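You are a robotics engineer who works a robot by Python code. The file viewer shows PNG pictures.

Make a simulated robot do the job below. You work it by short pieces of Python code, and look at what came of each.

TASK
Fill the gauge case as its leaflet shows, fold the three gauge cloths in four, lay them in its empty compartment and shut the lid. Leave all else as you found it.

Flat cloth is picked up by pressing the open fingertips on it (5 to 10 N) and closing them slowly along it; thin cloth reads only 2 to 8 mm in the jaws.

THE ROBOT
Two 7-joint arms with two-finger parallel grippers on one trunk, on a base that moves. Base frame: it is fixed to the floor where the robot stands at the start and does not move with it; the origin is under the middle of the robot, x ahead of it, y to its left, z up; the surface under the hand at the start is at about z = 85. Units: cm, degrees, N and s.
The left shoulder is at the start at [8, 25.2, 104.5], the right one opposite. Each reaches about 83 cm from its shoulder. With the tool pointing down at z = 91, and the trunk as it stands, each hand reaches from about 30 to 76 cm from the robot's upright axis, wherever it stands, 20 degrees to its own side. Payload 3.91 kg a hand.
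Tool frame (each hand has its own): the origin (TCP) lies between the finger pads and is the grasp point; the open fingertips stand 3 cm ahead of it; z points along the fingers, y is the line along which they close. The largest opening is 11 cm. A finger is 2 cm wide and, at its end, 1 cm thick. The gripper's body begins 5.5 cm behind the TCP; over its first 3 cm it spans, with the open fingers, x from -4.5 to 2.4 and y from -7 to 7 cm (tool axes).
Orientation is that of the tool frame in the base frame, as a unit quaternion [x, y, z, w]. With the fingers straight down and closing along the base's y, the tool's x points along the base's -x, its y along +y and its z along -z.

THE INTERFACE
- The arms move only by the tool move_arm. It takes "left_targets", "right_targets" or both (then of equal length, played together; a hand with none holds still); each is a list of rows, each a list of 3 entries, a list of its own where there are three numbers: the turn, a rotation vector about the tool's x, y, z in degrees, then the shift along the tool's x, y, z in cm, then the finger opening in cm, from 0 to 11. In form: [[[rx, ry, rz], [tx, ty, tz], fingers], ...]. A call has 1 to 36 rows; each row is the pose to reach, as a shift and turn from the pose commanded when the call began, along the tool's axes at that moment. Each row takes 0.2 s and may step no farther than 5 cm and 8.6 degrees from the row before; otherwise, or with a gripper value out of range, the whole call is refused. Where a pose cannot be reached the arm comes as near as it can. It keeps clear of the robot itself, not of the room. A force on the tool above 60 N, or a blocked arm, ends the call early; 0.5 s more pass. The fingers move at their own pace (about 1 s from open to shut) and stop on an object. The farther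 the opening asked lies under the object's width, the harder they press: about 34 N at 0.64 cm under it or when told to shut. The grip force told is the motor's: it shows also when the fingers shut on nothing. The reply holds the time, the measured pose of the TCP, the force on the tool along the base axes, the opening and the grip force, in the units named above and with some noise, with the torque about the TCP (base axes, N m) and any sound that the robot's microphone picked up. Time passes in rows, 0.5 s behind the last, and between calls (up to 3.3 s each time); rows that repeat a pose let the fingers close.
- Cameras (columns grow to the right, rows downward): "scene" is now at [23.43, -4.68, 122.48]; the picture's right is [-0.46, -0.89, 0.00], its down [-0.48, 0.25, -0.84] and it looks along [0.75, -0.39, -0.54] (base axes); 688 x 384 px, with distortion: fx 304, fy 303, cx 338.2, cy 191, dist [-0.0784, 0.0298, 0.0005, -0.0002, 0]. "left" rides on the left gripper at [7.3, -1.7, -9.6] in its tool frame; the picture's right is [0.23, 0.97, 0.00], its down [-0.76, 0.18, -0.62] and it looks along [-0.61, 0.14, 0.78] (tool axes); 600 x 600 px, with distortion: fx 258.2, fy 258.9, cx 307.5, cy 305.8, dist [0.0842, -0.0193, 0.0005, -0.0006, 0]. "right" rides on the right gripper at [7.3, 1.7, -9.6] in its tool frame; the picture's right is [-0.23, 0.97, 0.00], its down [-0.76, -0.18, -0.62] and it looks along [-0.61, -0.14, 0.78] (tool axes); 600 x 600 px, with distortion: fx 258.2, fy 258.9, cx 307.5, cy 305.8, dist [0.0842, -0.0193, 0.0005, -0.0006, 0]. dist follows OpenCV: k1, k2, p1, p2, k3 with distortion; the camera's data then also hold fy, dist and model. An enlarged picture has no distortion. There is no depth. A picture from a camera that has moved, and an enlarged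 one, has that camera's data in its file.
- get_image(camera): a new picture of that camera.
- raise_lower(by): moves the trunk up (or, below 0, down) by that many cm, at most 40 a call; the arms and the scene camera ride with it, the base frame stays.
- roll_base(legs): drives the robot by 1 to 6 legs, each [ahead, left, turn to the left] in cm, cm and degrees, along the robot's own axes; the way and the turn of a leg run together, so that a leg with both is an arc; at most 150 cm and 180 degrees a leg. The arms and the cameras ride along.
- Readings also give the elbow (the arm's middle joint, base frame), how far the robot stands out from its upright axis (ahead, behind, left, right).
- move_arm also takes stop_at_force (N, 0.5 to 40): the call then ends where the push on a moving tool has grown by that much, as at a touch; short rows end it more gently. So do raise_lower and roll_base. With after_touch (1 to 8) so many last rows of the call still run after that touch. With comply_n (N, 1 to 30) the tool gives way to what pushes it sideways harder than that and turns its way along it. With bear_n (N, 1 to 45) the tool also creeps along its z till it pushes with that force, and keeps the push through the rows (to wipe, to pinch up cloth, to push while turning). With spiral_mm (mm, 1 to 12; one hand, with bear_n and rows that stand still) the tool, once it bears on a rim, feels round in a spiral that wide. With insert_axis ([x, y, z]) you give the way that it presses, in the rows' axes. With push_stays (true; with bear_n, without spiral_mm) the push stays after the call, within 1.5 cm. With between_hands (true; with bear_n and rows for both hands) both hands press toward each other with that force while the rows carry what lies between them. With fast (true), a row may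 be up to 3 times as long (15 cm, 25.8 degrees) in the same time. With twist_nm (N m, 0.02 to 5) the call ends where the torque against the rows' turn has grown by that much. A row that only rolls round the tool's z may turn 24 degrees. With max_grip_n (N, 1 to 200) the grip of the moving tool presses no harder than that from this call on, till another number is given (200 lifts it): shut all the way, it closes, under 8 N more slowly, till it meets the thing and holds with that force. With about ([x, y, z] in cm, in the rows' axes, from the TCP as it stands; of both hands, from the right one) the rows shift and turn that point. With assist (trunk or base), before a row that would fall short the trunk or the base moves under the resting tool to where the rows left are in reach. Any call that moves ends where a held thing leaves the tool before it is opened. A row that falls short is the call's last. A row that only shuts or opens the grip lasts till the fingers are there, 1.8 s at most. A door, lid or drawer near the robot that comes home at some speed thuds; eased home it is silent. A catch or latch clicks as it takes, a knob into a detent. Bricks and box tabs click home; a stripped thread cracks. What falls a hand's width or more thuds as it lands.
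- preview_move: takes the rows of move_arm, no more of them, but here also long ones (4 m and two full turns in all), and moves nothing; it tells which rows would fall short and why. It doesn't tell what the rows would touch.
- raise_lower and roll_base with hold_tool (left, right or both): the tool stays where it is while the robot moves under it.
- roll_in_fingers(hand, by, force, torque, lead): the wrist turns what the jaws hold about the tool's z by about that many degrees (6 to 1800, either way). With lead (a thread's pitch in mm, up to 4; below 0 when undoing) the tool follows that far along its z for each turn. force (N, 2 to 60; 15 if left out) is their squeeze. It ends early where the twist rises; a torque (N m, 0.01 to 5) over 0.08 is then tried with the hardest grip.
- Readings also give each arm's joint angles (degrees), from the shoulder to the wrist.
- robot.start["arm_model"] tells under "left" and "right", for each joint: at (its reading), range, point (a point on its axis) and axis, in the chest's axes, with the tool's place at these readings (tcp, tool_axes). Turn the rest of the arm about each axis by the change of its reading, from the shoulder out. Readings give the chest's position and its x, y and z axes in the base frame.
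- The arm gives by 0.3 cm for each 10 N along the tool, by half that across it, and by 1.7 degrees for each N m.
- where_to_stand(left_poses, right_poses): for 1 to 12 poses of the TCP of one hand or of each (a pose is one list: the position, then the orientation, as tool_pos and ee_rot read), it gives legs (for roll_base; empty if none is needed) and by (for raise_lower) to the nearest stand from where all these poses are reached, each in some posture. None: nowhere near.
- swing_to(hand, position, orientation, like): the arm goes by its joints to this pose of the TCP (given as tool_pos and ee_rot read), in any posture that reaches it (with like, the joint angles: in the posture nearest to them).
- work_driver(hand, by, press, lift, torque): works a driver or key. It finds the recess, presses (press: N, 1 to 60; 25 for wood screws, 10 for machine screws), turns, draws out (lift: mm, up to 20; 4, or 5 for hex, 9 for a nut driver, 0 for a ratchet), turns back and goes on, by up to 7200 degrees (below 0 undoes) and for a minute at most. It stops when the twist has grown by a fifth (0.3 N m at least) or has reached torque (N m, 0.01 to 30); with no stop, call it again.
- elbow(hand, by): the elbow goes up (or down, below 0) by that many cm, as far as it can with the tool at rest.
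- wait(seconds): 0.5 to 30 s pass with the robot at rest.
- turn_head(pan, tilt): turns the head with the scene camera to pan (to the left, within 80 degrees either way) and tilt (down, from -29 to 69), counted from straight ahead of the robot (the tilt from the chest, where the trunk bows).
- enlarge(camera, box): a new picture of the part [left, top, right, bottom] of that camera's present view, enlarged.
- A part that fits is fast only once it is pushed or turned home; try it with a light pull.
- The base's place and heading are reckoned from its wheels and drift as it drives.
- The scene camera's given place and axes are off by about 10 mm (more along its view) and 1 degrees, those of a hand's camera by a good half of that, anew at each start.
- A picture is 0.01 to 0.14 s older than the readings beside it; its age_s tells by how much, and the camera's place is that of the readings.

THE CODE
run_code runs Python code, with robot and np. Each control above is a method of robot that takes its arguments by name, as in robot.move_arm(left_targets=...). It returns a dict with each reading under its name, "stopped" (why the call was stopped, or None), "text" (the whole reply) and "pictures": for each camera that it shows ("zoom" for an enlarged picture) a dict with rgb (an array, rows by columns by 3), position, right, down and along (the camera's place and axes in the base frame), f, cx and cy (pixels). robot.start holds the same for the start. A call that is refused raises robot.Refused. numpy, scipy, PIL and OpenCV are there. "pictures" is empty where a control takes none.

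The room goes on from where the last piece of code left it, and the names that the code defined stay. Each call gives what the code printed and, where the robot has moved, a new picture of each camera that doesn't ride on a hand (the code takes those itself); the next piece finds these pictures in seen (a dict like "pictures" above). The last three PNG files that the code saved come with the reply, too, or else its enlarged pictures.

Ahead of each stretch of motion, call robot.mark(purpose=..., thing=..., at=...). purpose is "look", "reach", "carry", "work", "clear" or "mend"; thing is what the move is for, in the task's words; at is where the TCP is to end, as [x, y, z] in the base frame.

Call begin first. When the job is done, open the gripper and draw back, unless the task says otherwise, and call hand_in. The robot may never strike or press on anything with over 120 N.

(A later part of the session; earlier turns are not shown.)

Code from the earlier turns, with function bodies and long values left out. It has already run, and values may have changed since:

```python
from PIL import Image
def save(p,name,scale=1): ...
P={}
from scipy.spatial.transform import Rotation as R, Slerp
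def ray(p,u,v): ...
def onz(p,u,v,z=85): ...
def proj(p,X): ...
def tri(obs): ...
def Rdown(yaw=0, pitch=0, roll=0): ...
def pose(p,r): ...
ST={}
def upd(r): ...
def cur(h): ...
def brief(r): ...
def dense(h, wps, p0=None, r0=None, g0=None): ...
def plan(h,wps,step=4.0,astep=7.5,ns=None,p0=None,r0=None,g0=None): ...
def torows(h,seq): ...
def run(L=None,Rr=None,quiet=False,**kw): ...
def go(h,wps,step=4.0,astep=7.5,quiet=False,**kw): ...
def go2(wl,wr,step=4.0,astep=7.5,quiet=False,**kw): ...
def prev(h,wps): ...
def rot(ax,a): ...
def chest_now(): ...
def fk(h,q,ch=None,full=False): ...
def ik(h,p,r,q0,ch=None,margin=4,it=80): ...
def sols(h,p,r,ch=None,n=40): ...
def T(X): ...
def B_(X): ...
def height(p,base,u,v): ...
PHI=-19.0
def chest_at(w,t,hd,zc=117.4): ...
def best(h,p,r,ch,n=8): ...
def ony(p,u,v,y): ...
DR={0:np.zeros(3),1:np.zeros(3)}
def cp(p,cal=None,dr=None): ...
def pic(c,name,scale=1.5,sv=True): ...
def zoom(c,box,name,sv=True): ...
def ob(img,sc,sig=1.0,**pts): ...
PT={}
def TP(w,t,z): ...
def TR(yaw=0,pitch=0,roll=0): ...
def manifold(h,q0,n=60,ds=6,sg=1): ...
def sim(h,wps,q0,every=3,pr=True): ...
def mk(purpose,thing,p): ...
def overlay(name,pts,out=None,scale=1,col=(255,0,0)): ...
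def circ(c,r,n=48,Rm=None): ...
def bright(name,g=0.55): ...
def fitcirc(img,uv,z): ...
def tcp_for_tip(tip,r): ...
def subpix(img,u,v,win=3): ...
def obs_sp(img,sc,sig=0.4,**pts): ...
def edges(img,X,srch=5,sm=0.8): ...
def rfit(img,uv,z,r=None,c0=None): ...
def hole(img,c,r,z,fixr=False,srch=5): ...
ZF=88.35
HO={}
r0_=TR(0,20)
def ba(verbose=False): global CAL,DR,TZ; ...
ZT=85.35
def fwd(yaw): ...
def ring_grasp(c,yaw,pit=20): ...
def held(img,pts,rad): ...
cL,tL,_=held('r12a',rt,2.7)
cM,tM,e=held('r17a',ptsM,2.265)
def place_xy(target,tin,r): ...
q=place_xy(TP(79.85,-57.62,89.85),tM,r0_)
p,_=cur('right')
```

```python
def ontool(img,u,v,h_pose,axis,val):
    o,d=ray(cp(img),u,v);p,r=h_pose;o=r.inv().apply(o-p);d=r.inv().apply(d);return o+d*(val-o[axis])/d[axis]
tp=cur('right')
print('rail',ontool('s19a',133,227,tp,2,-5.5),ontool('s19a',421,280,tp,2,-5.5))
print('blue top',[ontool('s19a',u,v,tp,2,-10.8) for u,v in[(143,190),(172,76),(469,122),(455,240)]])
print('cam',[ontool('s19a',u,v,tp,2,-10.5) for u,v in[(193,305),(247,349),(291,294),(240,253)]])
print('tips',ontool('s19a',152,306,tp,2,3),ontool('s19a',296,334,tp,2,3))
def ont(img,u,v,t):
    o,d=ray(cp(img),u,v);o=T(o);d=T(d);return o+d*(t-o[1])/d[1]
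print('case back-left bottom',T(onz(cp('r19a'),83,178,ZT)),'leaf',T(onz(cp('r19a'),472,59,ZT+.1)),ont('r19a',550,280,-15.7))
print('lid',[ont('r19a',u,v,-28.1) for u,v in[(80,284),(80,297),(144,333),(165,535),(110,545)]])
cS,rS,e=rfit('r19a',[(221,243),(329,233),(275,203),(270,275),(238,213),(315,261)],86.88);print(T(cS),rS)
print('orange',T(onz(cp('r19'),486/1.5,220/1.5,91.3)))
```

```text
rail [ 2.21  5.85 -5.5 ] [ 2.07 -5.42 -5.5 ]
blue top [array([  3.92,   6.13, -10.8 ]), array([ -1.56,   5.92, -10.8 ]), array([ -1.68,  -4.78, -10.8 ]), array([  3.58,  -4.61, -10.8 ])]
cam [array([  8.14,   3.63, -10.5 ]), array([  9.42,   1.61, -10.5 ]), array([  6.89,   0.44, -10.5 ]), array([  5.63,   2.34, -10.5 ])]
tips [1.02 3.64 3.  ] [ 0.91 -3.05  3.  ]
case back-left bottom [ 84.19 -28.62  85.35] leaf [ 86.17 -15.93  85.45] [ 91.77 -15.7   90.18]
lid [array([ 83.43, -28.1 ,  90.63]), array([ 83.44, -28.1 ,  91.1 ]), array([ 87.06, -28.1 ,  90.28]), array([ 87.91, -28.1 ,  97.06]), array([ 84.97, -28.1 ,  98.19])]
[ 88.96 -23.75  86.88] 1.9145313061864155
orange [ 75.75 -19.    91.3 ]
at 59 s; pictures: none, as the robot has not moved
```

```python
def boxpts(x,y,z,n=7):
    g=np.stack(np.meshgrid(np.linspace(*x,n),np.linspace(*y,2*n),np.linspace(*z,n)),-1).reshape(-1,3);return g
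def cylpts(r,z):
    return np.concatenate([circ([0,0,k],r,20) for k in np.linspace(*z,5)])
def handpts(op,h='right'):
    s=1 if h=='right' else -1
    return np.concatenate([boxpts((-4.5,2.4),(-5.9,5.9),(-10.5,-5.5)),cylpts(4.2,(-15,-10.5)),cylpts(5.5,(-24,-15)),boxpts((5.3,9.7),(s*1.9-2,s*1.9+2),(-12.2,-8),3)]+[boxpts((-1.1,1.1),(k*op/2,k*(op/2+1.8)),(-5.5,1),4) for k in(1,-1)]+[boxpts((-1,1),(k*op/2,k*(op/2+1)),(1,3),3) for k in(1,-1)])
def sdbox(X,c,hs,Rm=None):
    q=X-c
    if Rm is not None:q=q@Rm
    q=np.abs(q)-hs;return np.linalg.norm(np.maximum(q,0),axis=1)+np.minimum(q.max(1),0)
def Ry(a):return rot([0,1,0],np.radians(a))
def clear(p,r,op):
    X=T(p+r.apply(handpts(op)))
    d={}
    d['lid']=sdbox(X,np.array([84.1,-49,90.2])+Ry(12.5)@[1.8,0,10.4],[1.8,20.7,10.4],Ry(12.5)).min()
    d['case']=sdbox(X,np.array([73.7,-49,87.5]),[10.6,20.7,2.3]).min()
    d['leaf']=sdbox(X,np.array([86.2,5.2,85.35])+Ry(29)@[1,0,15],[1,21.2,15],Ry(29)).min()
    d['orange']=sdbox(X,np.array([75.8,-18.8,88.3]),[1,1,3.1]).min()
    return d
res=[]
for yaw in range(-70,11,10):
    for pit in(15,20,25,30):
        for off in(0,.5):
            r=TR(yaw,pit);g=tcp_for_tip(TP(88.9,-23.5+off,85.35+.15+np.sin(np.radians(pit)))+0.2*fwd(yaw),r);d=clear(g,r,5.6);res.append((min(d.values()),yaw,pit,off,{k:round(v,1) for k,v in d.items()}))
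for x in sorted(res,key=lambda x:-x[0])[:14]: print(x)
```

```text
(np.float64(0.7289860879807784), -40, 30, 0.5, {'lid': np.float64(0.9), 'case': np.float64(2.4), 'leaf': np.float64(0.7), 'orange': np.float64(3.8)})
(np.float64(0.48422427571490184), -40, 30, 0, {'lid': np.float64(0.5), 'case': np.float64(2.0), 'leaf': np.float64(1.0), 'orange': np.float64(3.4)})
(np.float64(0.47216360291970516), -70, 15, 0, {'lid': np.float64(0.9), 'case': np.float64(2.6), 'leaf': np.float64(0.5), 'orange': np.float64(5.7)})
(np.float64(0.3393020406781524), -40, 25, 0.5, {'lid': np.float64(0.3), 'case': np.float64(2.4), 'leaf': np.float64(0.7), 'orange': np.float64(3.8)})
(np.float64(0.26689295915682365), -30, 30, 0.5, {'lid': np.float64(0.3), 'case': np.float64(2.3), 'leaf': np.float64(1.4), 'orange': np.float64(1.6)})
(np.float64(0.24109478323456202), -50, 25, 0, {'lid': np.float64(0.7), 'case': np.float64(2.0), 'leaf': np.float64(0.2), 'orange': np.float64(5.2)})
(np.float64(0.22455912062728145), -60, 15, 0, {'lid': np.float64(0.2), 'case': np.float64(2.1), 'leaf': np.float64(0.4), 'orange': np.float64(6.0)})
(np.float64(0.18833813733614324), -50, 20, 0.5, {'lid': np.float64(0.3), 'case': np.float64(2.4), 'leaf': np.float64(0.2), 'orange': np.float64(5.7)})
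(np.float64(0.15193189575112642), -50, 30, 0, {'lid': np.float64(1.5), 'case': np.float64(2.1), 'leaf': np.float64(0.2), 'orange': np.float64(4.4)})
(np.float64(0.11361448385880735), -70, 15, 0.5, {'lid': np.float64(1.4), 'case': np.float64(3.1), 'leaf': np.float64(0.1), 'orange': np.float64(5.6)})
(np.float64(0.038731713400661505), -50, 30, 0.5, {'lid': np.float64(1.9), 'case': np.float64(2.5), 'leaf': np.float64(0.0), 'orange': np.float64(4.2)})
(np.float64(0.005574740075502405), -60, 20, 0, {'lid': np.float64(0.9), 'case': np.float64(2.2), 'leaf': np.float64(0.0), 'orange': np.float64(5.3)})
(np.float64(-0.014162767839138835), -50, 25, 0.5, {'lid': np.float64(1.1), 'case': np.float64(2.4), 'leaf': np.float64(-0.0), 'orange': np.float64(4.9)})
(np.float64(-0.06323003997431087), -60, 15, 0.5, {'lid': np.float64(0.4), 'case': np.float64(2.6), 'leaf': np.float64(-0.1), 'orange': np.float64(5.7)})
at 59 s; pictures: none, as the robot has not moved
```

```python
def boxedges(x,y,z):
    c=np.array([[a,b,d] for a in x for b in y for d in z],float);E=[]
    for i in range(8):
        for j in range(i):
            if (c[i]!=c[j]).sum()==1:E.append(np.linspace(c[i],c[j],5))
    return E
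p0=np.array([36.81,-37.67,104.31]);r0=R.from_quat([0,1,-.001,.002])
d0=DR[0];Rz0=R.from_euler('z',d0[2],degrees=True);p0c=Rz0.apply(p0)+[d0[0],d0[1],0];r0c=Rz0*r0
overlay('s1',[p0c+r0c.apply(e) for e in boxedges((-4.5,2.4),(-5.9,5.9),(-10.5,-5.5))],out='t1',scale=5)
im=Image.open('t1.png').crop((2450,350,3440,1250));im.save('t1.png')
res=[]
for yaw in range(-50,11,10):
    for pit in(20,25,30,35):
        for off in(0,.5):
          for rl in(0,5,9):
            r=R.from_euler('z',yaw+PHI,degrees=True)*Rdown(0,pit)*R.identity();r=Rdown(yaw+PHI,pit,-rl)
            g=tcp_for_tip(TP(88.9,-23.5+off,85.35+.15+np.sin(np.radians(pit))+2.4*np.sin(np.radians(rl)))+0.0*fwd(yaw),r);d=clear(g,r,5.6);res.append((round(min(d.values()),2),yaw,pit,off,rl,{k:round(float(v),1) for k,v in d.items()}))
for x in sorted(res,key=lambda x:-x[0])[:14]: print(x)
```

```text
(np.float64(1.1), -40, 35, 0, 0, {'lid': 1.5, 'case': 2.0, 'leaf': 1.1, 'orange': 3.3})
(np.float64(1.03), -30, 35, 0, 5, {'lid': 1.0, 'case': 2.0, 'leaf': 1.1, 'orange': 1.6})
(np.float64(0.87), -30, 35, 0.5, 0, {'lid': 0.9, 'case': 2.3, 'leaf': 1.4, 'orange': 1.6})
(np.float64(0.86), -40, 35, 0.5, 0, {'lid': 1.9, 'case': 2.4, 'leaf': 0.9, 'orange': 3.7})
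(np.float64(0.77), -40, 30, 0.5, 0, {'lid': 1.1, 'case': 2.4, 'leaf': 0.8, 'orange': 3.8})
(np.float64(0.73), -30, 35, 0.5, 5, {'lid': 1.5, 'case': 2.4, 'leaf': 0.7, 'orange': 2.0})
(np.float64(0.7), 0, 20, 0.5, 9, {'lid': 0.7, 'case': 2.6, 'leaf': 1.0, 'orange': 1.1})
(np.float64(0.68), -40, 30, 0, 0, {'lid': 0.7, 'case': 2.0, 'leaf': 1.1, 'orange': 3.4})
(np.float64(0.62), -30, 30, 0.5, 5, {'lid': 1.1, 'case': 2.4, 'leaf': 0.6, 'orange': 2.0})
(np.float64(0.61), -30, 30, 0, 5, {'lid': 0.6, 'case': 2.0, 'leaf': 1.0, 'orange': 1.5})
(np.float64(0.57), -20, 25, 0, 9, {'lid': 0.6, 'case': 1.9, 'leaf': 0.6, 'orange': 0.7})
(np.float64(0.52), -30, 25, 0.5, 5, {'lid': 0.7, 'case': 2.5, 'leaf': 0.5, 'orange': 2.1})
(np.float64(0.5), -40, 35, 0, 5, {'lid': 1.8, 'case': 2.2, 'leaf': 0.5, 'orange': 3.8})
(np.float64(0.47), -40, 25, 0.5, 0, {'lid': 0.5, 'case': 2.4, 'leaf': 0.8, 'orange': 3.8})
at 59 s; pictures: t1.png
```

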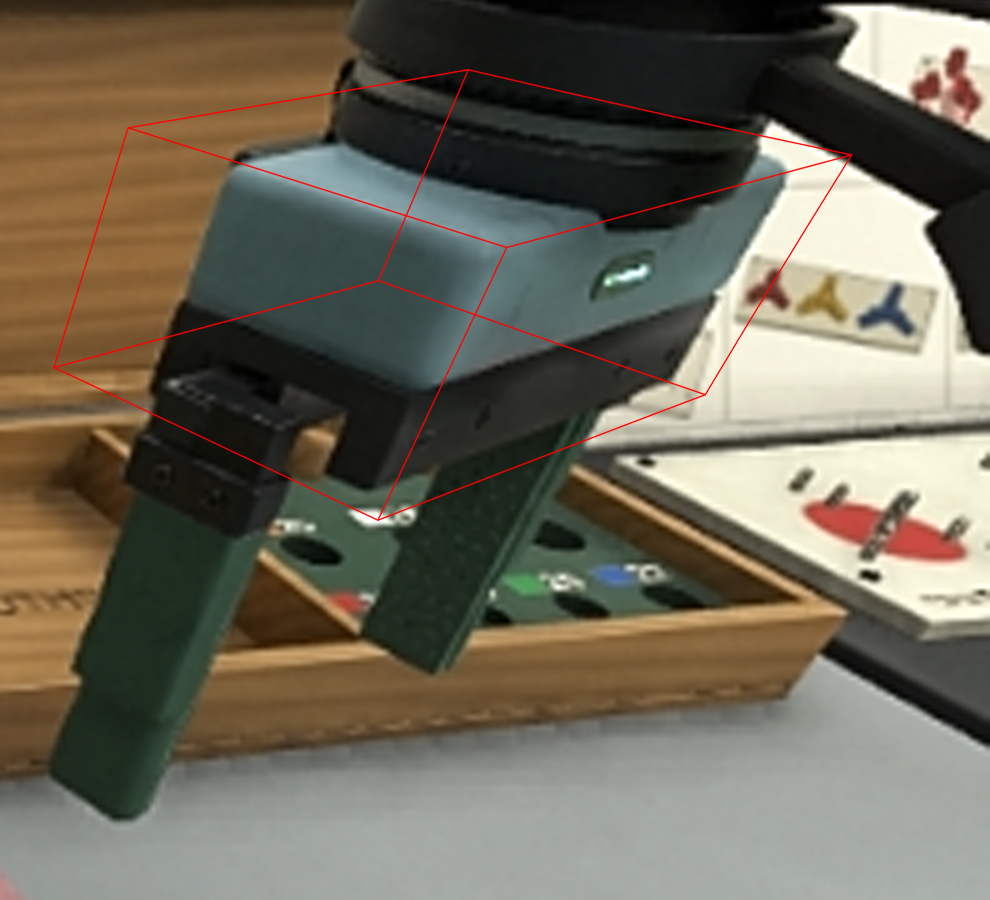

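```python
def handpts(op,h='right'):
    s=1 if h=='right' else -1
    return np.concatenate([boxpts((-2.5,2.5),(-5.8,5.8),(-10.3,-5.5)),boxpts((-4.5,-2.5),(-4,4),(-11,-5.5),4),cylpts(4.2,(-15,-10.5)),cylpts(5.5,(-24,-15)),boxpts((5.3,9.7),(s*1.9-2,s*1.9+2),(-12.2,-8),3)]+[boxpts((-1.1,1.1),(k*op/2,k*(op/2+1.8)),(-5.5,1),4) for k in(1,-1)]+[boxpts((-1,1),(k*op/2,k*(op/2+1)),(1,3),3) for k in(1,-1)])
res=[]
for yaw in range(-50,-9,5):
    for pit in(20,25,30):
        for off in(0,.3):
            r=TR(yaw,pit);g=tcp_for_tip(TP(88.9,-23.5+off,85.35+.15+np.sin(np.radians(pit)))+0.15*fwd(yaw),r);d=clear(g,r,5.6);res.append((round(min(d.values()),2),yaw,pit,off,{k:round(float(v),1) for k,v in d.items()}))
for x in sorted(res,key=lambda x:-x[0])[:8]: print(x)
rS_=TR(-35,30);gS=tcp_for_tip(TP(88.9,-23.4,86.0)+0.15*fwd(-35),rS_)
w=[(gS+B_([-4,0.5,7]),rS_,5.6),(gS+B_([-1.5,0.2,3]),rS_,5.6,2),(gS,rS_,5.6,1)]
for p_,r_,g_ in plan('right',w)[0]: print(T(p_),{k:round(float(v),1) for k,v in clear(p_,r_,5.6).items()})
print(prev('right',w),ST['right_joint angles']);sim('right',w,ST['right_joint angles'])
```

```text
(np.float64(1.48), -35, 30, 0, {'lid': 1.6, 'case': 2.0, 'leaf': 1.5, 'orange': 2.2})
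(np.float64(1.3), -35, 30, 0.3, {'lid': 1.8, 'case': 2.2, 'leaf': 1.3, 'orange': 2.5})
(np.float64(1.28), -30, 30, 0.3, {'lid': 1.3, 'case': 2.1, 'leaf': 1.6, 'orange': 1.4})
(np.float64(1.13), -35, 25, 0.3, {'lid': 1.1, 'case': 2.2, 'leaf': 1.2, 'orange': 2.5})
(np.float64(1.09), -40, 25, 0, {'lid': 1.3, 'case': 2.0, 'leaf': 1.1, 'orange': 3.4})
(np.float64(1.09), -40, 30, 0, {'lid': 1.9, 'case': 2.0, 'leaf': 1.1, 'orange': 3.4})
(np.float64(1.05), -30, 30, 0, {'lid': 1.0, 'case': 1.9, 'leaf': 1.8, 'orange': 1.1})
(np.float64(0.93), -40, 30, 0.3, {'lid': 2.1, 'case': 2.3, 'leaf': 0.9, 'orange': 3.7})
[ 79.22 -21.38  97.84] {'lid': 6.0, 'case': 5.9, 'leaf': 8.5, 'orange': 4.9}
[ 81.51 -21.75  96.72] {'lid': 3.9, 'case': 4.8, 'leaf': 6.3, 'orange': 6.4}
[ 83.79 -22.13  95.6 ] {'lid': 2.1, 'case': 3.8, 'leaf': 4.7, 'orange': 6.9}
[ 84.63 -22.23  94.26] {'lid': 1.6, 'case': 2.8, 'leaf': 3.7, 'orange': 5.6}
[ 85.46 -22.33  92.93] {'lid': 1.5, 'case': 2.0, 'leaf': 2.8, 'orange': 4.4}
[ 86.29 -22.43  91.6 ] {'lid': 1.3, 'case': 2.0, 'leaf': 2.4, 'orange': 3.3}
[ 86.67 -22.48  90.85] {'lid': 1.2, 'case': 1.7, 'leaf': 2.2, 'orange': 2.8}
[ 87.04 -22.53  90.1 ] {'lid': 1.2, 'case': 1.7, 'leaf': 2.0, 'orange': 2.4}
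[ 87.42 -22.58  89.35] {'lid': 1.3, 'case': 1.9, 'leaf': 1.9, 'orange': 2.3}
[ 87.79 -22.63  88.6 ] {'lid': 1.6, 'case': 2.1, 'leaf': 1.4, 'orange': 2.3}
every row is in reach [121.5, 84.9, -97.5, 130.9, 70.9, -91.9, 95.3]
[ 79. -21.  98.] [120.  82. -99. 127.  66. -92. 101.] [ 64. -48. 117.] 0.0
[ 85. -22.  94.] [ 115.   76. -102.  116.   57.  -91.  112.] [ 66. -45. 116.] 0.0
[ 87. -22.  91.] [ 112.   74. -104.  110.   55.  -85.  112.] [ 67. -44. 115.] 0.01
[ 88. -23.  89.] [ 110.   72. -106.  107.   54.  -82.  112.] [ 67. -43. 115.] 0.01
at 59 s; pictures: scene
```

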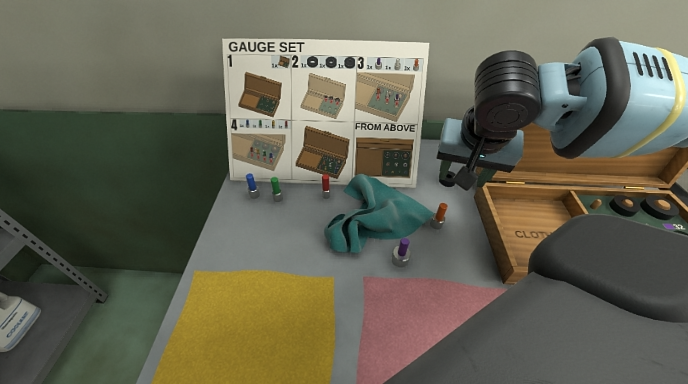

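```python
mk('reach','small ring gauge',gS)
r=go('right',[(gS+B_([-4,1.0,7]),rS_,5.6,3),(gS+B_([-1.3,0.6,3]),rS_,5.6,1.5)])
zoom('right',[200,130,420,350],'r20a')
overlay('r20a',[circ(TP(88.9,-23.5,86.88),1.9),circ(TP(88.9,-23.5,85.35),1.9)])
pic('scene','s20',sv=False);zoom('scene',[400,110,540,220],'z1')
```

```text
t=61.0 stopped=None
 left: pos [57.93, 24.5, 112.02] q [0.837, 0.54, -0.073, 0.047] F [0.2, 0.1, -0.5] w 11.0 g 0.1
 right: pos [74.62, -48.93, 91.52] q [0.436, 0.861, -0.115, 0.233] F [-0.5, -0.2, -0.1] w 5.58 g 0.0
 right joints allow a turn about the tool's z of: [60.0, -290.0]
at 61 s; pictures: scene, r20a.png, z1.png
```

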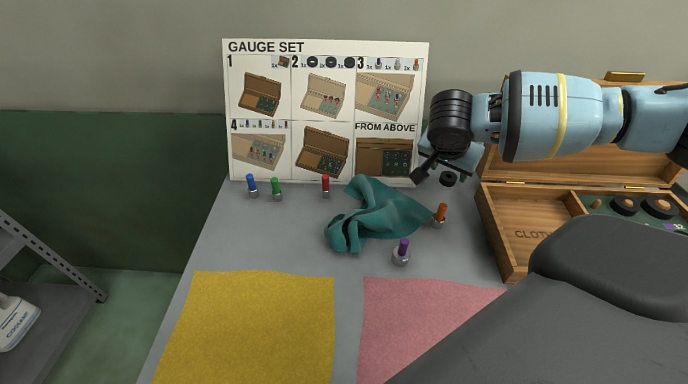

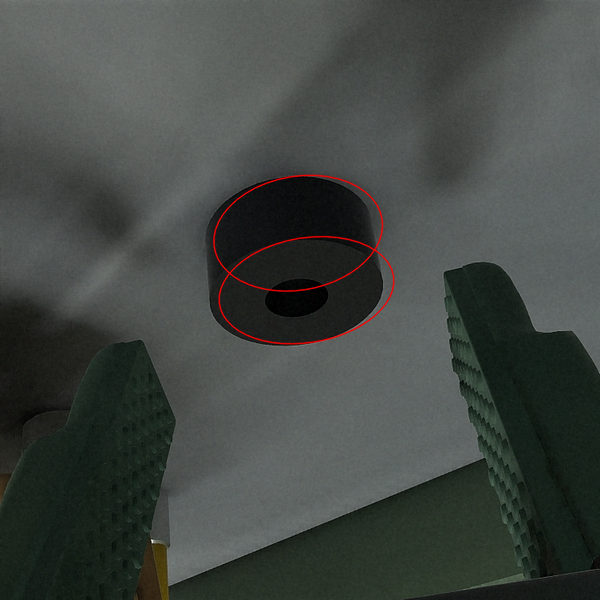

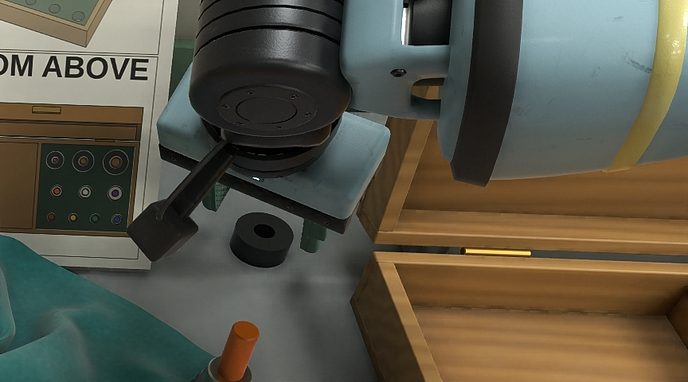

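```python
pic('right','r20');bright('r20',.6);Image.open('r20.png').resize((1000,1000),Image.LANCZOS).save('r20.png')
zoom('right',[150,240,300,390],'r20b');bright('r20b',.6)
```

```text
at 61 s; pictures: r20.png, r20b.png
```

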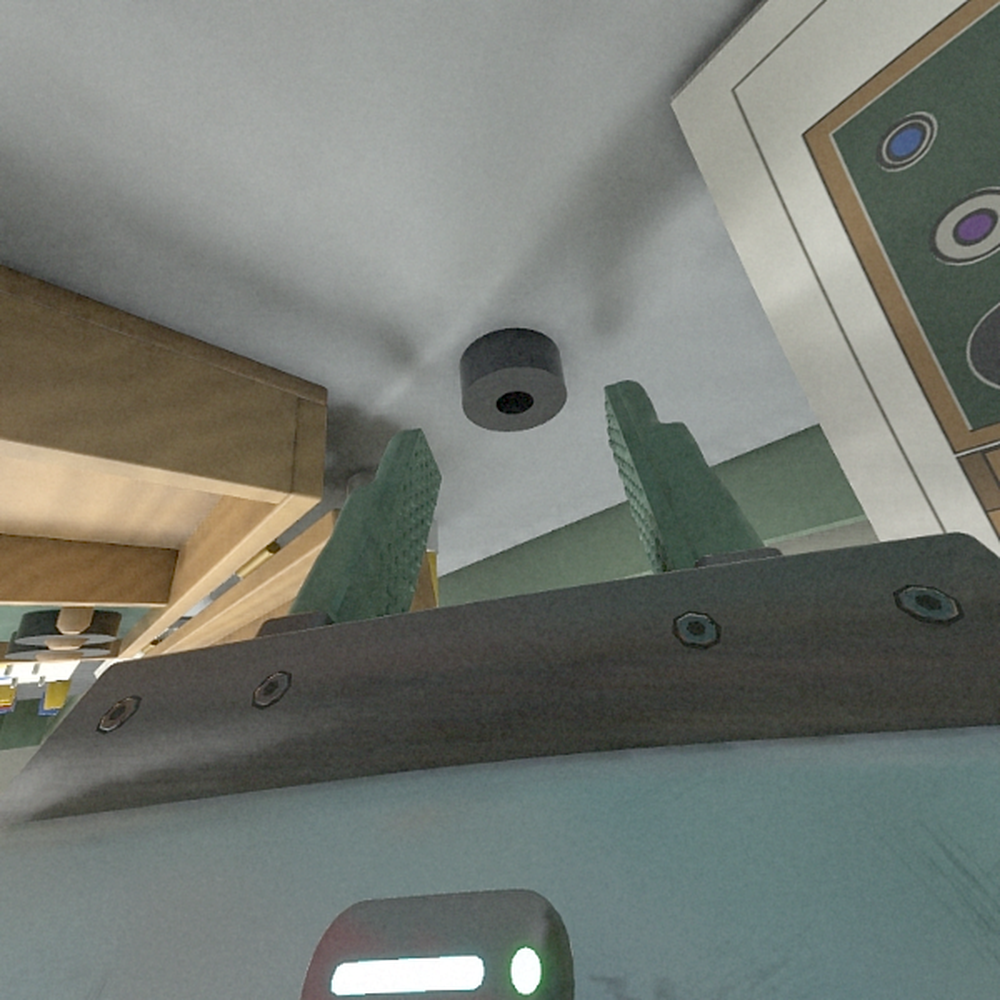

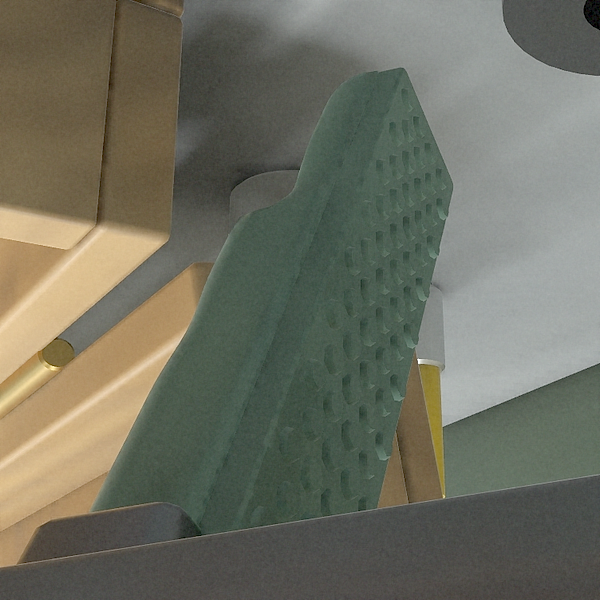

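```python
print('white near base',T(onz(cp('r20b'),275,171,ZT)),'left',T(onz(cp('r20b'),230,200,ZT)),'yellow',T(onz(cp('r20b'),432,287,ZT)),'table back',T(onz(cp('r20b'),445,426,ZT)),T(onz(cp('r20b'),599,365,ZT)))
pts=[(209,303),(383,280),(305,237),(285,345),(240,261),(355,322),(355,245),(235,335)]
c,r_,e=rfit('r20a',pts,86.88);print(T(c),r_,e)
gS=tcp_for_tip(np.array([c[0],c[1],86.02])+0.15*fwd(-35),rS_);print(clear(gS,rS_,5.6))
r=go('right',[(gS+B_([-.3,0.1,1.0]),rS_,None,1.0),(gS,rS_,None,.5)],stop_at_force=4);print(r['right_wrist_torque'])
zoom('right',[150,190,420,400],'r21a');bright('r21a',.5)
```

```text
white near base [ 88.17 -33.73  85.35] left [ 87.98 -35.47  85.35] yellow [ 95.   -37.98  85.35] table back [104.86 -51.62  85.35] [105.08 -41.97  85.35]
[ 88.75 -23.65  86.88] 1.904397166740331 0.014943644704255465
{'lid': np.float64(1.4410046375039798), 'case': np.float64(1.766655142969261), 'leaf': np.float64(1.6834516880646675), 'orange': np.float64(2.049187351427034)}
t=62.9 stopped=None
 left: pos [57.92, 24.51, 112.01] q [0.837, 0.54, -0.073, 0.047] F [0.2, 0.2, -0.4] w 11.0 g 0.1
 right: pos [75.44, -50.19, 88.67] q [0.44, 0.86, -0.116, 0.231] F [-0.1, -0.3, -0.1] w 5.58 g 0.0
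 right joints allow a turn about the tool's z of: [60.0, -290.0]
[0.03, -0.02, 0.02]
at 63 s; pictures: scene, r21a.png
```

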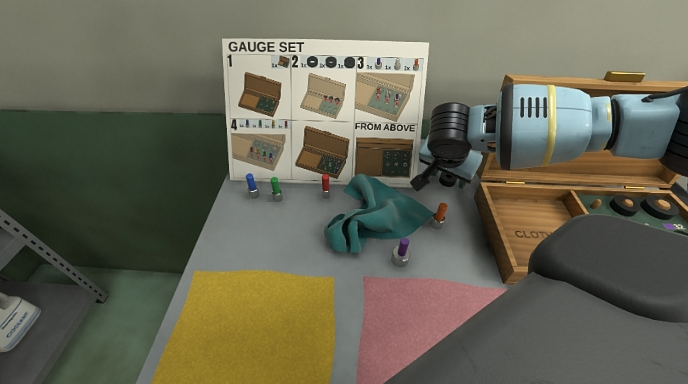

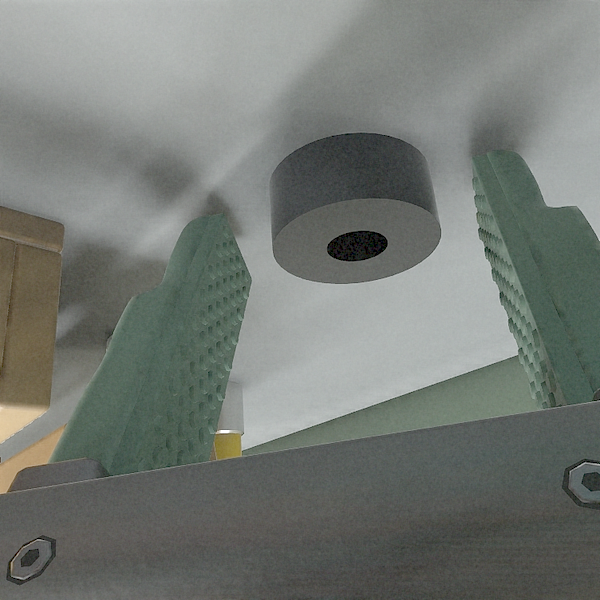

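```python
ptsS=[(273,251),(441,229),(370,198),(345,283),(305,217),(415,260),(415,205),(295,276)]
c,tS,e=held('r21a',ptsS,1.88);print(T(c),tS,e)
p,_=cur('right');dz=float(np.clip(c[2]-86.88,-0.25,0));print(dz)
r=go('right',[(p+[0,0,dz],rS_,3.0),(p+[0,0,dz],rS_,3.0)])
zoom('right',[150,190,420,400],'r22a');bright('r22a',.5)
```

```text
[ 88.76 -23.69  86.85] [-0.26 -0.03  2.25] 0.012260446647110124
-0.02500893850114494
t=63.4 stopped=None
 left: pos [57.92, 24.51, 112.01] q [0.837, 0.54, -0.073, 0.047] F [0.1, 0.2, -0.4] w 11.0 g 0.0
 right: pos [75.45, -50.2, 88.67] q [0.44, 0.861, -0.117, 0.227] F [-0.5, -0.7, -0.4] w 3.74 g 26.1
 right joints allow a turn about the tool's z of: [60.0, -290.0]
at 63 s; pictures: scene, r22a.png
```

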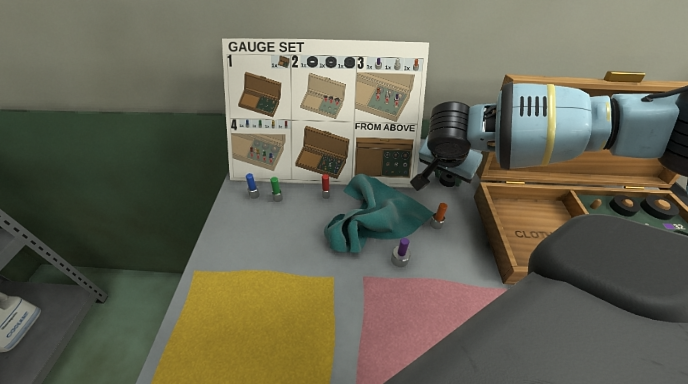

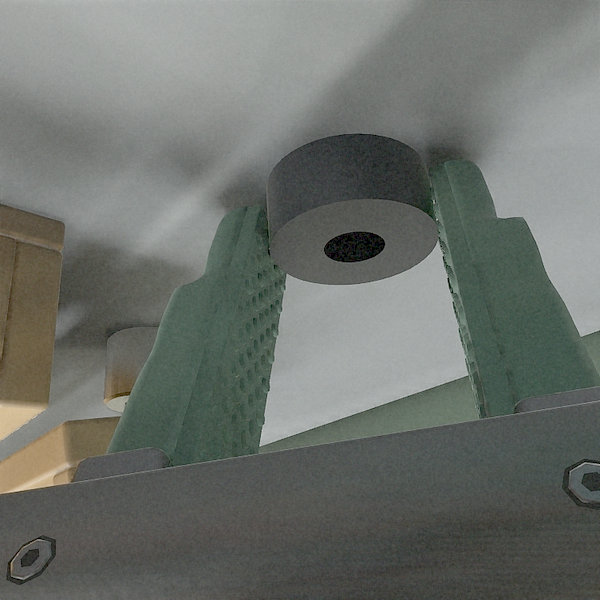

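```python
print('divider foot',T(onz(cp('r17a'),464,290,ZF)),T(onz(cp('r17a'),440,20,ZF)),'top',T(onz(cp('r17a'),469,300,89.7)),T(onz(cp('r17a'),493,300,89.7)))
print('white',T(rfit('r22a',[(107,345),(115,333),(135,327),(155,327)],ZT,r=1.4,c0=TP(89.2,-35,0))[0]))
mk('carry','small ring gauge',TP(78.6,-51.5,91.6))
go('right',[(gS+B_([-.3,0.1,1.0]),rS_,None,1.0),(gS+B_([-1.3,0.6,3]),rS_,None,1.5),(gS+B_([-3,1.0,5.5]),rS_,None,2)],quiet=True)
zoom('right',[150,190,420,400],'r23a');bright('r23a',.5)
r30=TR(0,30)
r=go('right',[(TP(78,-25,98),TR(-22,30)),(TP(77,-36,99),TR(-8,30)),(TP(77.5,-46,96),r30)])
zoom('right',[130,130,420,350],'r24a');bright('r24a',.6)
```

```text
divider foot [ 81.83 -48.48  88.35] [ 74.15 -48.5   88.35] top [ 81.04 -48.51  89.7 ] [ 81.27 -47.77  89.7 ]
white [ 89.06 -34.62  85.35]
t=67.4 stopped=None
 left: pos [57.91, 24.49, 112.04] q [0.837, 0.54, -0.073, 0.047] F [0.4, 0.3, -0.4] w 11.0 g 0.0
 right: pos [58.31, -68.66, 96.05] q [0.162, 0.952, -0.045, 0.257] F [0.0, -0.3, -1.3] w 3.71 g 33.4
 right joints allow a turn about the tool's z of: [150.0, -220.0]
at 67 s; pictures: scene, r23a.png, r24a.png
```

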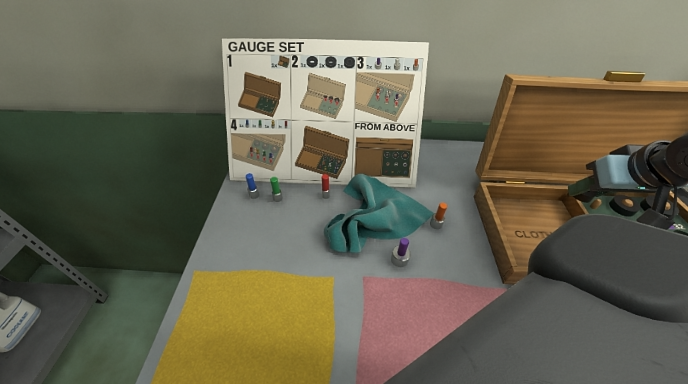

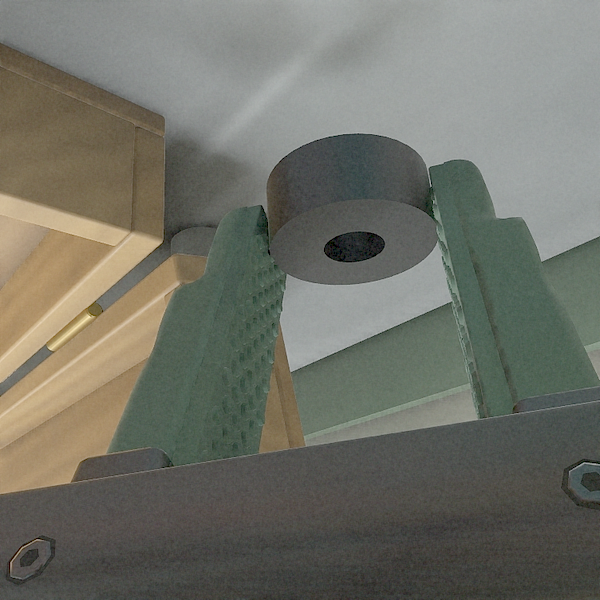

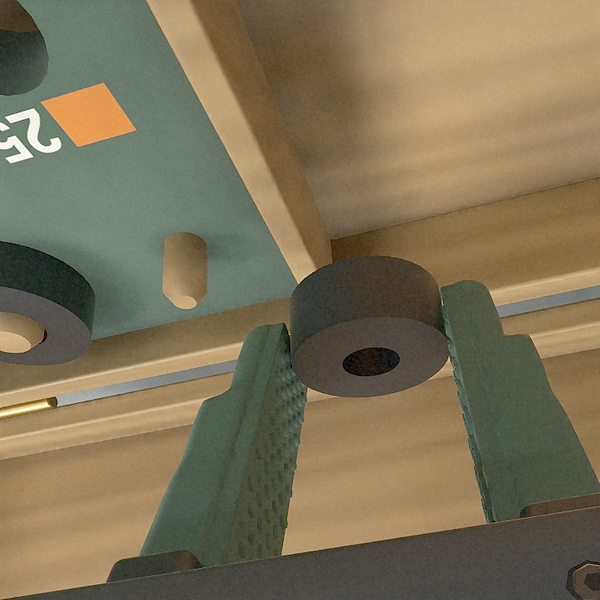

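```python
ptsS=[(291,362),(449,345),(380,317),(362,397),(322,333),(425,375),(425,324),(315,388)]
c,tS,e=held('r24a',ptsS,1.88);print(T(c),tS,e)
print('peg1 top',T(onz(cp('r24a'),185,302,90.43)),'base',T(rfit('r24a',[(164,246),(170,236),(183,232),(198,236),(206,246)],ZF,r=.55,c0=TP(80,-51.5,0))[0]),'or',T(onz(cp('r24a'),136,130,ZF)),T(PT['or3']),T(onz(cp('r17a'),361,127,ZF)))
```

```text
[ 79.02 -46.11  94.06] [-0.32 -0.16  2.49] 0.0118851215625293
peg1 top [ 79.89 -51.5   90.43] base [ 79.84 -51.45  88.35] or [ 75.87 -50.6   88.35] [ 44.1  -56.06 138.86] [ 75.86 -50.69  88.35]
at 67 s; pictures: none, as the robot has not moved
```

```python
def held_e(img,t0,rad):
    p,rr_=P[img]['tool'];c=p+rr_.apply(t0);o=cp(img)['position']
    for _ in range(4):
        c,r_,e=hole(img,c,rad,c[2],srch=4);c=o+(c-o)*rad/r_
    return rr_.inv().apply(c-p),e,c
for im in['r22a','r23a','r24a']: print(held_e(im,[-.26,-.05,2.3],1.88)[:2])
print(held_e('r12a',tL,2.7)[:2],held_e('r17a',tM,2.265)[:2])
tS,e,c=held_e('r24a',[-.26,-.05,2.3],1.88);overlay('r24a',[circ(c,1.88),circ(c,.6),circ(c-[0,0,1.55],1.88)])
```

```text
(array([-0.22, -0.04,  2.14]), np.float64(0.011656312408712566))
(array([-0.13, -0.06,  1.96]), np.float64(0.01945203113766336))
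(array([-0.08, -0.04,  1.99]), np.float64(0.015627152447246884))
(array([ 0.1 , -0.05,  1.8 ]), np.float64(0.016457623001997046)) (array([-0.03, -0.03,  1.76]), np.float64(0.020168836935298362))
at 67 s; pictures: r24a.png
```

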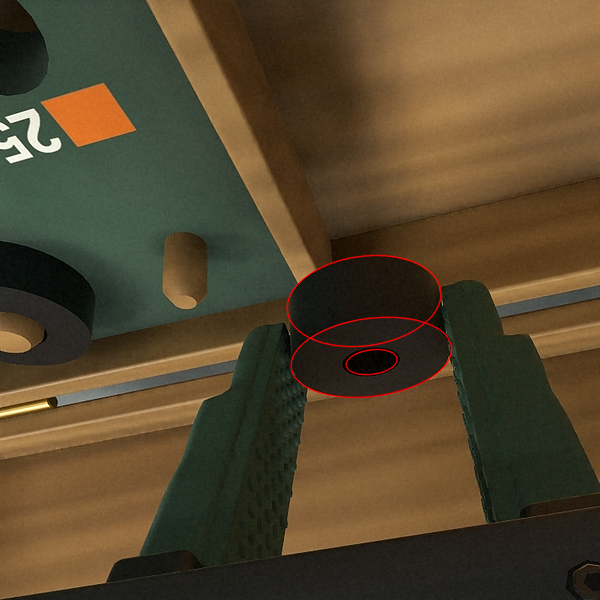

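```python
tS=np.array([-.25,-.04,2.22])
q=place_xy(TP(79.87,-51.52,89.85),tS,r30);print(T(q))
go('right',[(q+[0,0,3.4],r30,None,3),(q+[0,0,2.45],r30,None,1.0)],quiet=True);print(T(cur('right')[0]))
r=go('right',[(q+[0,0,-.1],r30,None,.45)],stop_at_force=6,comply_n=3);print(T(cur('right')[0]))
zoom('right',[200,130,420,350],'r25a');bright('r25a',.6)
```

```text
[ 78.54 -51.48  91.65]
[ 78.48 -51.41  94.04]
t=70.6 stopped=stopped in row 6 (right hand): the force on the tool changed by as much as was asked; the commanded pose now lies on the row's line, as far along as the tool got
 left: pos [57.91, 24.51, 112.01] q [0.837, 0.54, -0.073, 0.047] F [0.4, 0.1, -0.4] w 11.0 g 0.0
 right: pos [57.51, -74.3, 91.75] q [0.158, 0.953, -0.044, 0.255] F [-0.2, -0.4, 0.2] w 3.71 g 33.1
 right joints allow a turn about the tool's z of: [160.0, -360.0] | stopped in row 6 (right hand): the force on the tool changed by as much as was asked; the commanded pose now lies on the row's line, as far along as the tool got
[ 78.57 -51.53  91.75]
at 71 s; pictures: scene, r25a.png
```

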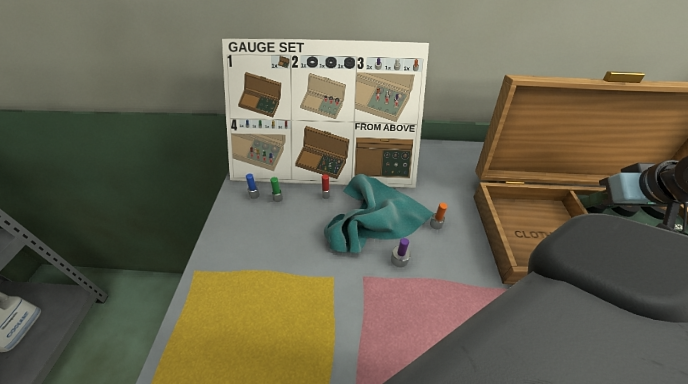

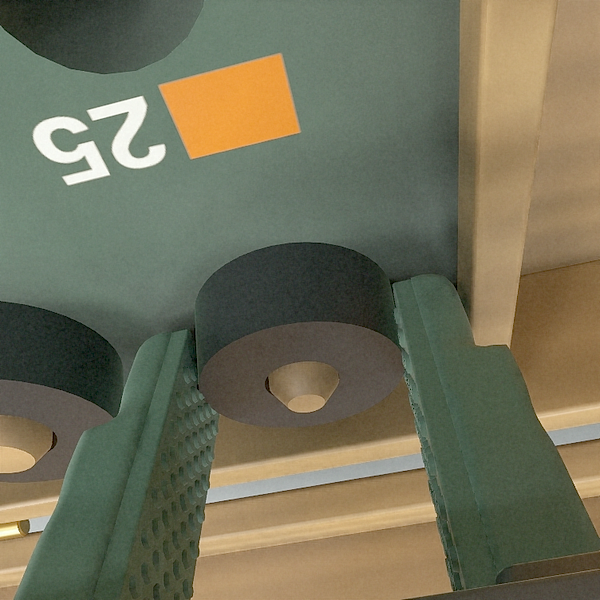

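```python
def plug_grasp(c,yaw,pit,hgt=4.45):
    # the pad's point 1.6 cm behind the tips lies on the plug's axis, hgt above its foot
    r=TR(yaw,pit);return np.array([c[0],c[1],ZT+hgt])-r.apply([0,0,1.5]),r
gP,rP=plug_grasp(TP(67.45,-10.9,0),15,10)
p,_=cur('right')
wP=[(p+[0,0,2.5],r30,4.1,1.3),(TP(77,-49,97),TR(0,25),4.1),(TP(73,-30,100),TR(5,14),4.5),(gP+B_([1,-3,7.5]),rP,4.5),(gP+[0,0,4.5],rP,4.5,2)]
w2=wP+[(gP,None),(gP+[0,0,8],None),(TP(72,-35,100),TR(0,10)),(TP(72.8,-64.9,95),TR(-15,10)),(TP(72.8,-64.9,91.8),None)]
print(prev('right',w2))
print('tab',T(tri([(cp('s1'),1044/2,116/2),(cp('s5'),1246/2,153/2)])[0]))
HINGE=np.array([84.2,-49.1,90.0])
def tabpt(ang,rad=21.4,up=0.8): 
    a=np.radians(ang);return HINGE+np.array([-rad*np.cos(a)+up*np.sin(a),0,rad*np.sin(a)+up*np.cos(a)])
for pe in(20,30,45):
    w3=[]
    for a in(102,85,65,45,25,10,0):
        r_=TR(0,pe+(15-pe)*a/102);w3.append((B_(tabpt(a))-r_.apply([0,0,2.4]),r_))
    print(pe,prev('right',[(TP(78,-50,100),TR(0,20)),(TP(80,-49,116),TR(0,15))]+w3))
```

```text
every row is in reach
tab [ 90.64 -48.84 110.97]
20 right hand would fall short: row 8, 9 (row 8: joint 2 at its end (1 is at the shoulder); short by 5.0 cm and 0.0 degrees; another posture of the arm reaches the last pose; with assist the robot looks for a place from which the rows are in reach)
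30 right hand would fall short: row 7, 8, 9 (row 7: joint 2, 6 at its end (1 is at the shoulder); short by 1.7 cm and 1.0 degrees; another posture of the arm reaches the last pose; with assist the robot looks for a place from which the rows are in reach)
45 right hand would fall short: row 7, 8, 9 (row 7: joint 1, 2, 6 at its end (1 is at the shoulder); short by 4.4 cm and 4.0 degrees; another posture of the arm reaches the last pose; with assist the robot looks for a place from which the rows are in reach)
at 71 s; pictures: scene
```

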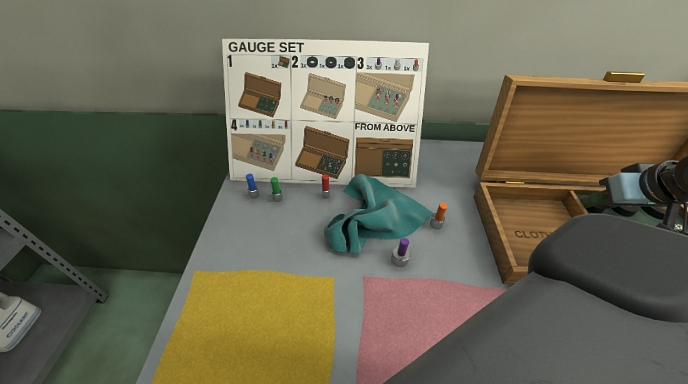

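```python
mk('clear','small ring gauge',p+[0,0,3])
go('right',[(p+B_([0,-.1,0]),r30,4.1),(p+B_([0,-.1,0]),r30,4.1)],quiet=True)
mk('reach','purple plug gauge',gP)
wP[0]=(p+B_([0,-.1,2.5]),r30,4.1,1.3)
r=go('right',wP)
zoom('right',[200,130,420,350],'r26a')
def plugmodel(c,rad,z0=None,Rm=None):
    c=np.array([c[0],c[1],ZT if z0 is None else z0]);return [circ(c,rad),circ(c+[0,0,2.1],rad),circ(c+[0,0,6],.7)]
overlay('r26a',plugmodel(TP(67.45,-10.9,0),1.6))
```

```text
t=74.9 stopped=None
 left: pos [57.92, 24.51, 112.01] q [0.837, 0.54, -0.073, 0.047] F [0.4, -0.1, -0.5] w 11.0 g 0.2
 right: pos [60.15, -32.2, 95.9] q [0.036, 0.996, -0.003, 0.087] F [-0.1, -0.4, -0.2] w 4.52 g 0.1
 right joints allow a turn about the tool's z of: [80.0, -260.0]
at 75 s; pictures: scene, r26a.png
```

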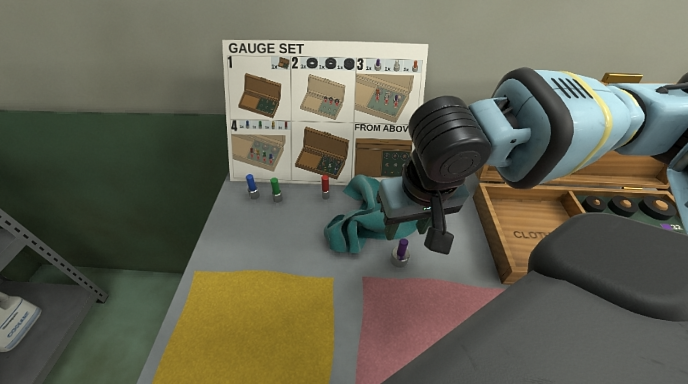

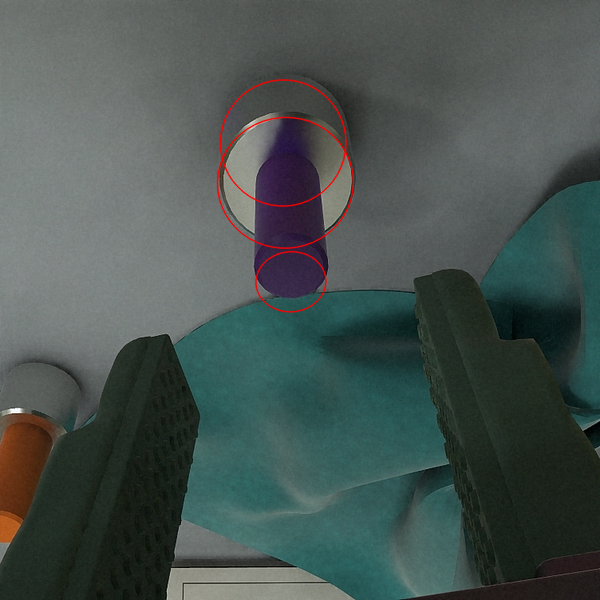

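```python
gP=gP-0.15*fwd(15)+[0,0,-.1]
r=go('right',[(gP+[0,0,1.5],rP,4.5,1.6),(gP,rP,4.5,.8)],quiet=True)
r=go('right',[(gP,rP,0.0)])
zoom('right',[230,150,390,310],'r27a');bright('r27a',.55)
mk('carry','purple plug gauge',TP(72.8,-64.9,91.9))
rI=TR(-15,10)
r=go('right',[(gP+[0,0,3],rP,None,1.5),(gP+B_([1,-3,7.5]),None),(TP(72,-35,100),TR(0,10)),(TP(72.5,-59,98),TR(-13,10)),(TP(72.8,-64.8,96.0),rI,None,3)])
zoom('right',[200,90,420,310],'r28a');bright('r28a',.55)
```

```text
t=77.0 stopped=None
 left: pos [57.91, 24.51, 112.02] q [0.837, 0.54, -0.073, 0.047] F [0.3, 0.0, -0.5] w 11.0 g 0.1
 right: pos [59.84, -32.25, 91.22] q [0.036, 0.996, -0.002, 0.087] F [0.5, 0.7, 0.8] w 1.44 g 33.9
 right joints allow a turn about the tool's z of: [80.0, -260.0]
t=81.5 stopped=None
 left: pos [57.92, 24.49, 112.04] q [0.837, 0.54, -0.073, 0.047] F [0.3, 0.2, -0.3] w 11.0 g 0.1
 right: pos [47.89, -85.08, 95.92] q [0.29, 0.953, -0.026, 0.084] F [0.1, -0.3, -1.7] w 1.44 g 33.9
 right joints allow a turn about the tool's z of: [160.0, -180.0]
at 81 s; pictures: scene, r27a.png, r28a.png
```

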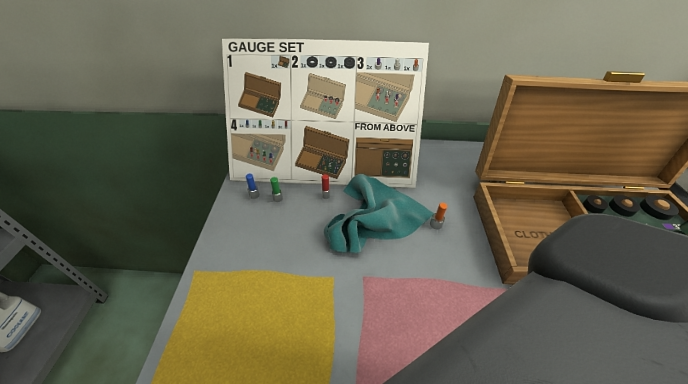

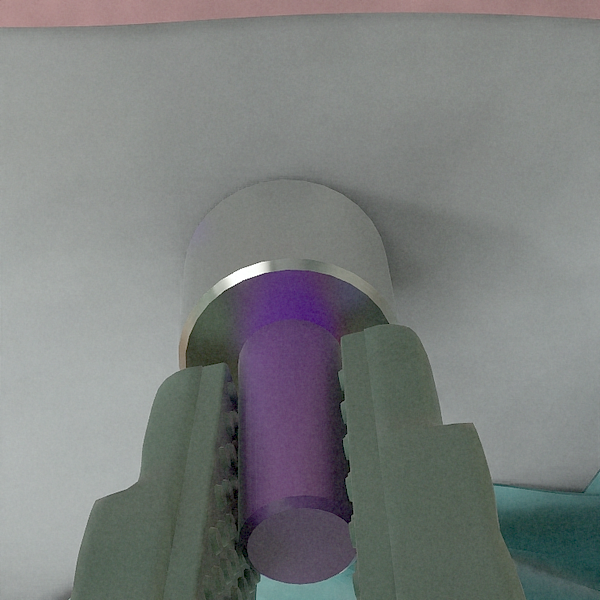

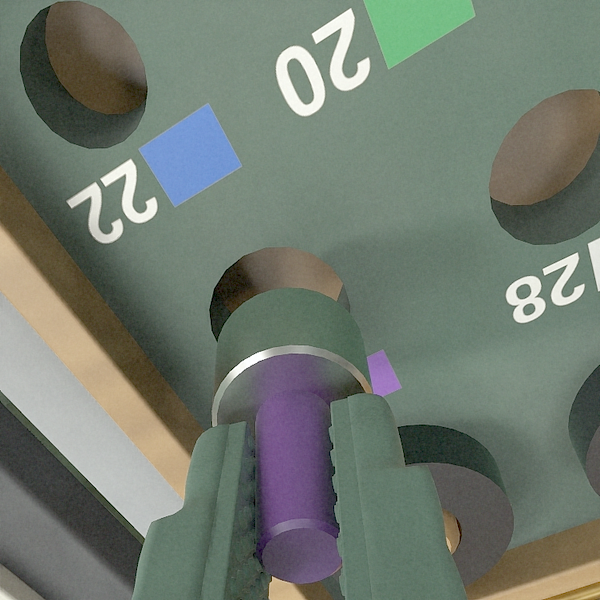

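```python
def arc(c,r,a0,a1,n=30):
    a=np.radians(np.linspace(a0,a1,n));return np.array(c)+np.stack([r*np.cos(a),r*np.sin(a),0*a],1)
def near_arc_fit(img,c,r,z,half=70,fixr=True,srch=8):
    c=np.array([c[0],c[1],z]);o=cp(img)['position'];az=np.degrees(np.arctan2(o[1]-c[1],o[0]-c[0]))
    for k in range(3):
        uv=edges(img,arc(c,r,az-half,az+half),srch if k==0 else 4);c,r2,e=rfit(img,uv,z,r if fixr else None,c)
    return c,r2,e
p,rr_=cur('right');zb=p[2]-(91.22-ZT)
print('TCP',T(p),'zb',zb)
sh=[(212,415),(224,379),(250,355),(285,345),(325,351),(355,371),(370,392)]
for h in(1.9,2.1,2.3): c,r_,e=rfit('r28a',sh,zb+h);print('shoulder',h,T(c),round(r_,3),round(e,3))
bt=[(222,322),(240,299),(262,290),(285,287),(310,291),(335,303),(354,324)]
cb,r_,e=rfit('r28a',bt,zb+.1,r=1.6,c0=p);print('foot',T(cb),e,T(rfit('r28a',bt,zb+.1)[0]),rfit('r28a',bt,zb+.1)[1])
hh=[(209,310),(213,290),(226,267),(248,252),(275,246),(303,250),(328,265),(345,290)]
ch,r_,e=rfit('r28a',hh,ZF);print('hole',T(ch),r_,e,T(rfit('r28a',hh,ZF,r=1.615,c0=ch)[0]))
for h in(5.6,5.8,6):print('top',h,T(onz(cp('r28a'),301,556,zb+h)))
print('h22',[T(x) if np.ndim(x) else x for x in hole('r28a',HO[22],1.11,ZF,srch=12)])
```

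```text
TCP [ 72.98 -64.85  95.92] zb 90.05
shoulder 1.9 [ 73.33 -65.09  91.95] 1.585 0.013
shoulder 2.1 [ 73.2  -65.03  92.15] 1.557 0.013
shoulder 2.3 [ 73.07 -64.97  92.35] 1.53 0.013
foot [ 73.15 -65.08  90.15] 0.012616965374282696 [ 73.13 -65.06  90.15] 1.579435291669574
hole [ 73.09 -65.18  88.35] 1.5959199166570053 0.00600480494976563 [ 73.11 -65.19  88.35]
top 5.6 [ 73.4  -65.1   95.65]
top 5.8 [ 73.2  -65.01  95.85]
top 6 [ 73.01 -64.91  96.05]
h22 [array([ 67.33, -65.64,  88.35]), np.float64(1.1552855103699513), np.float64(0.022585836894160938)]
at 81 s; pictures: none, as the robot has not moved
```

```python
def insert(dxy,ztop,r_,depth=2.4,F=7):
    # ztop: TCP height at which the foot meets the foam
    p,_=cur('right');q=p+dxy;q[2]=ztop
    r=go('right',[(q+[0,0,.5],r_,None,.6),(q+[0,0,-depth],r_,None,.35)],stop_at_force=F,comply_n=2.5,quiet=True)
    p,_=cur('right');print('sunk',round(ztop-p[2],2),T(p),T(q),r['right_contact_force'],r['stopped'])
    return ztop-p[2]
ztop=91.22+ZF-ZT
insert(B_([-.06,-.12,0]),ztop,rI)
zoom('right',[200,90,420,310],'r29a');bright('r29a',.55)
```

```text
sunk 2.21 [ 72.91 -65.02  92.01] [ 72.92 -64.97  94.22] [-0.9, -2.8, 3.7] None
at 84 s; pictures: scene, r29a.png
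```

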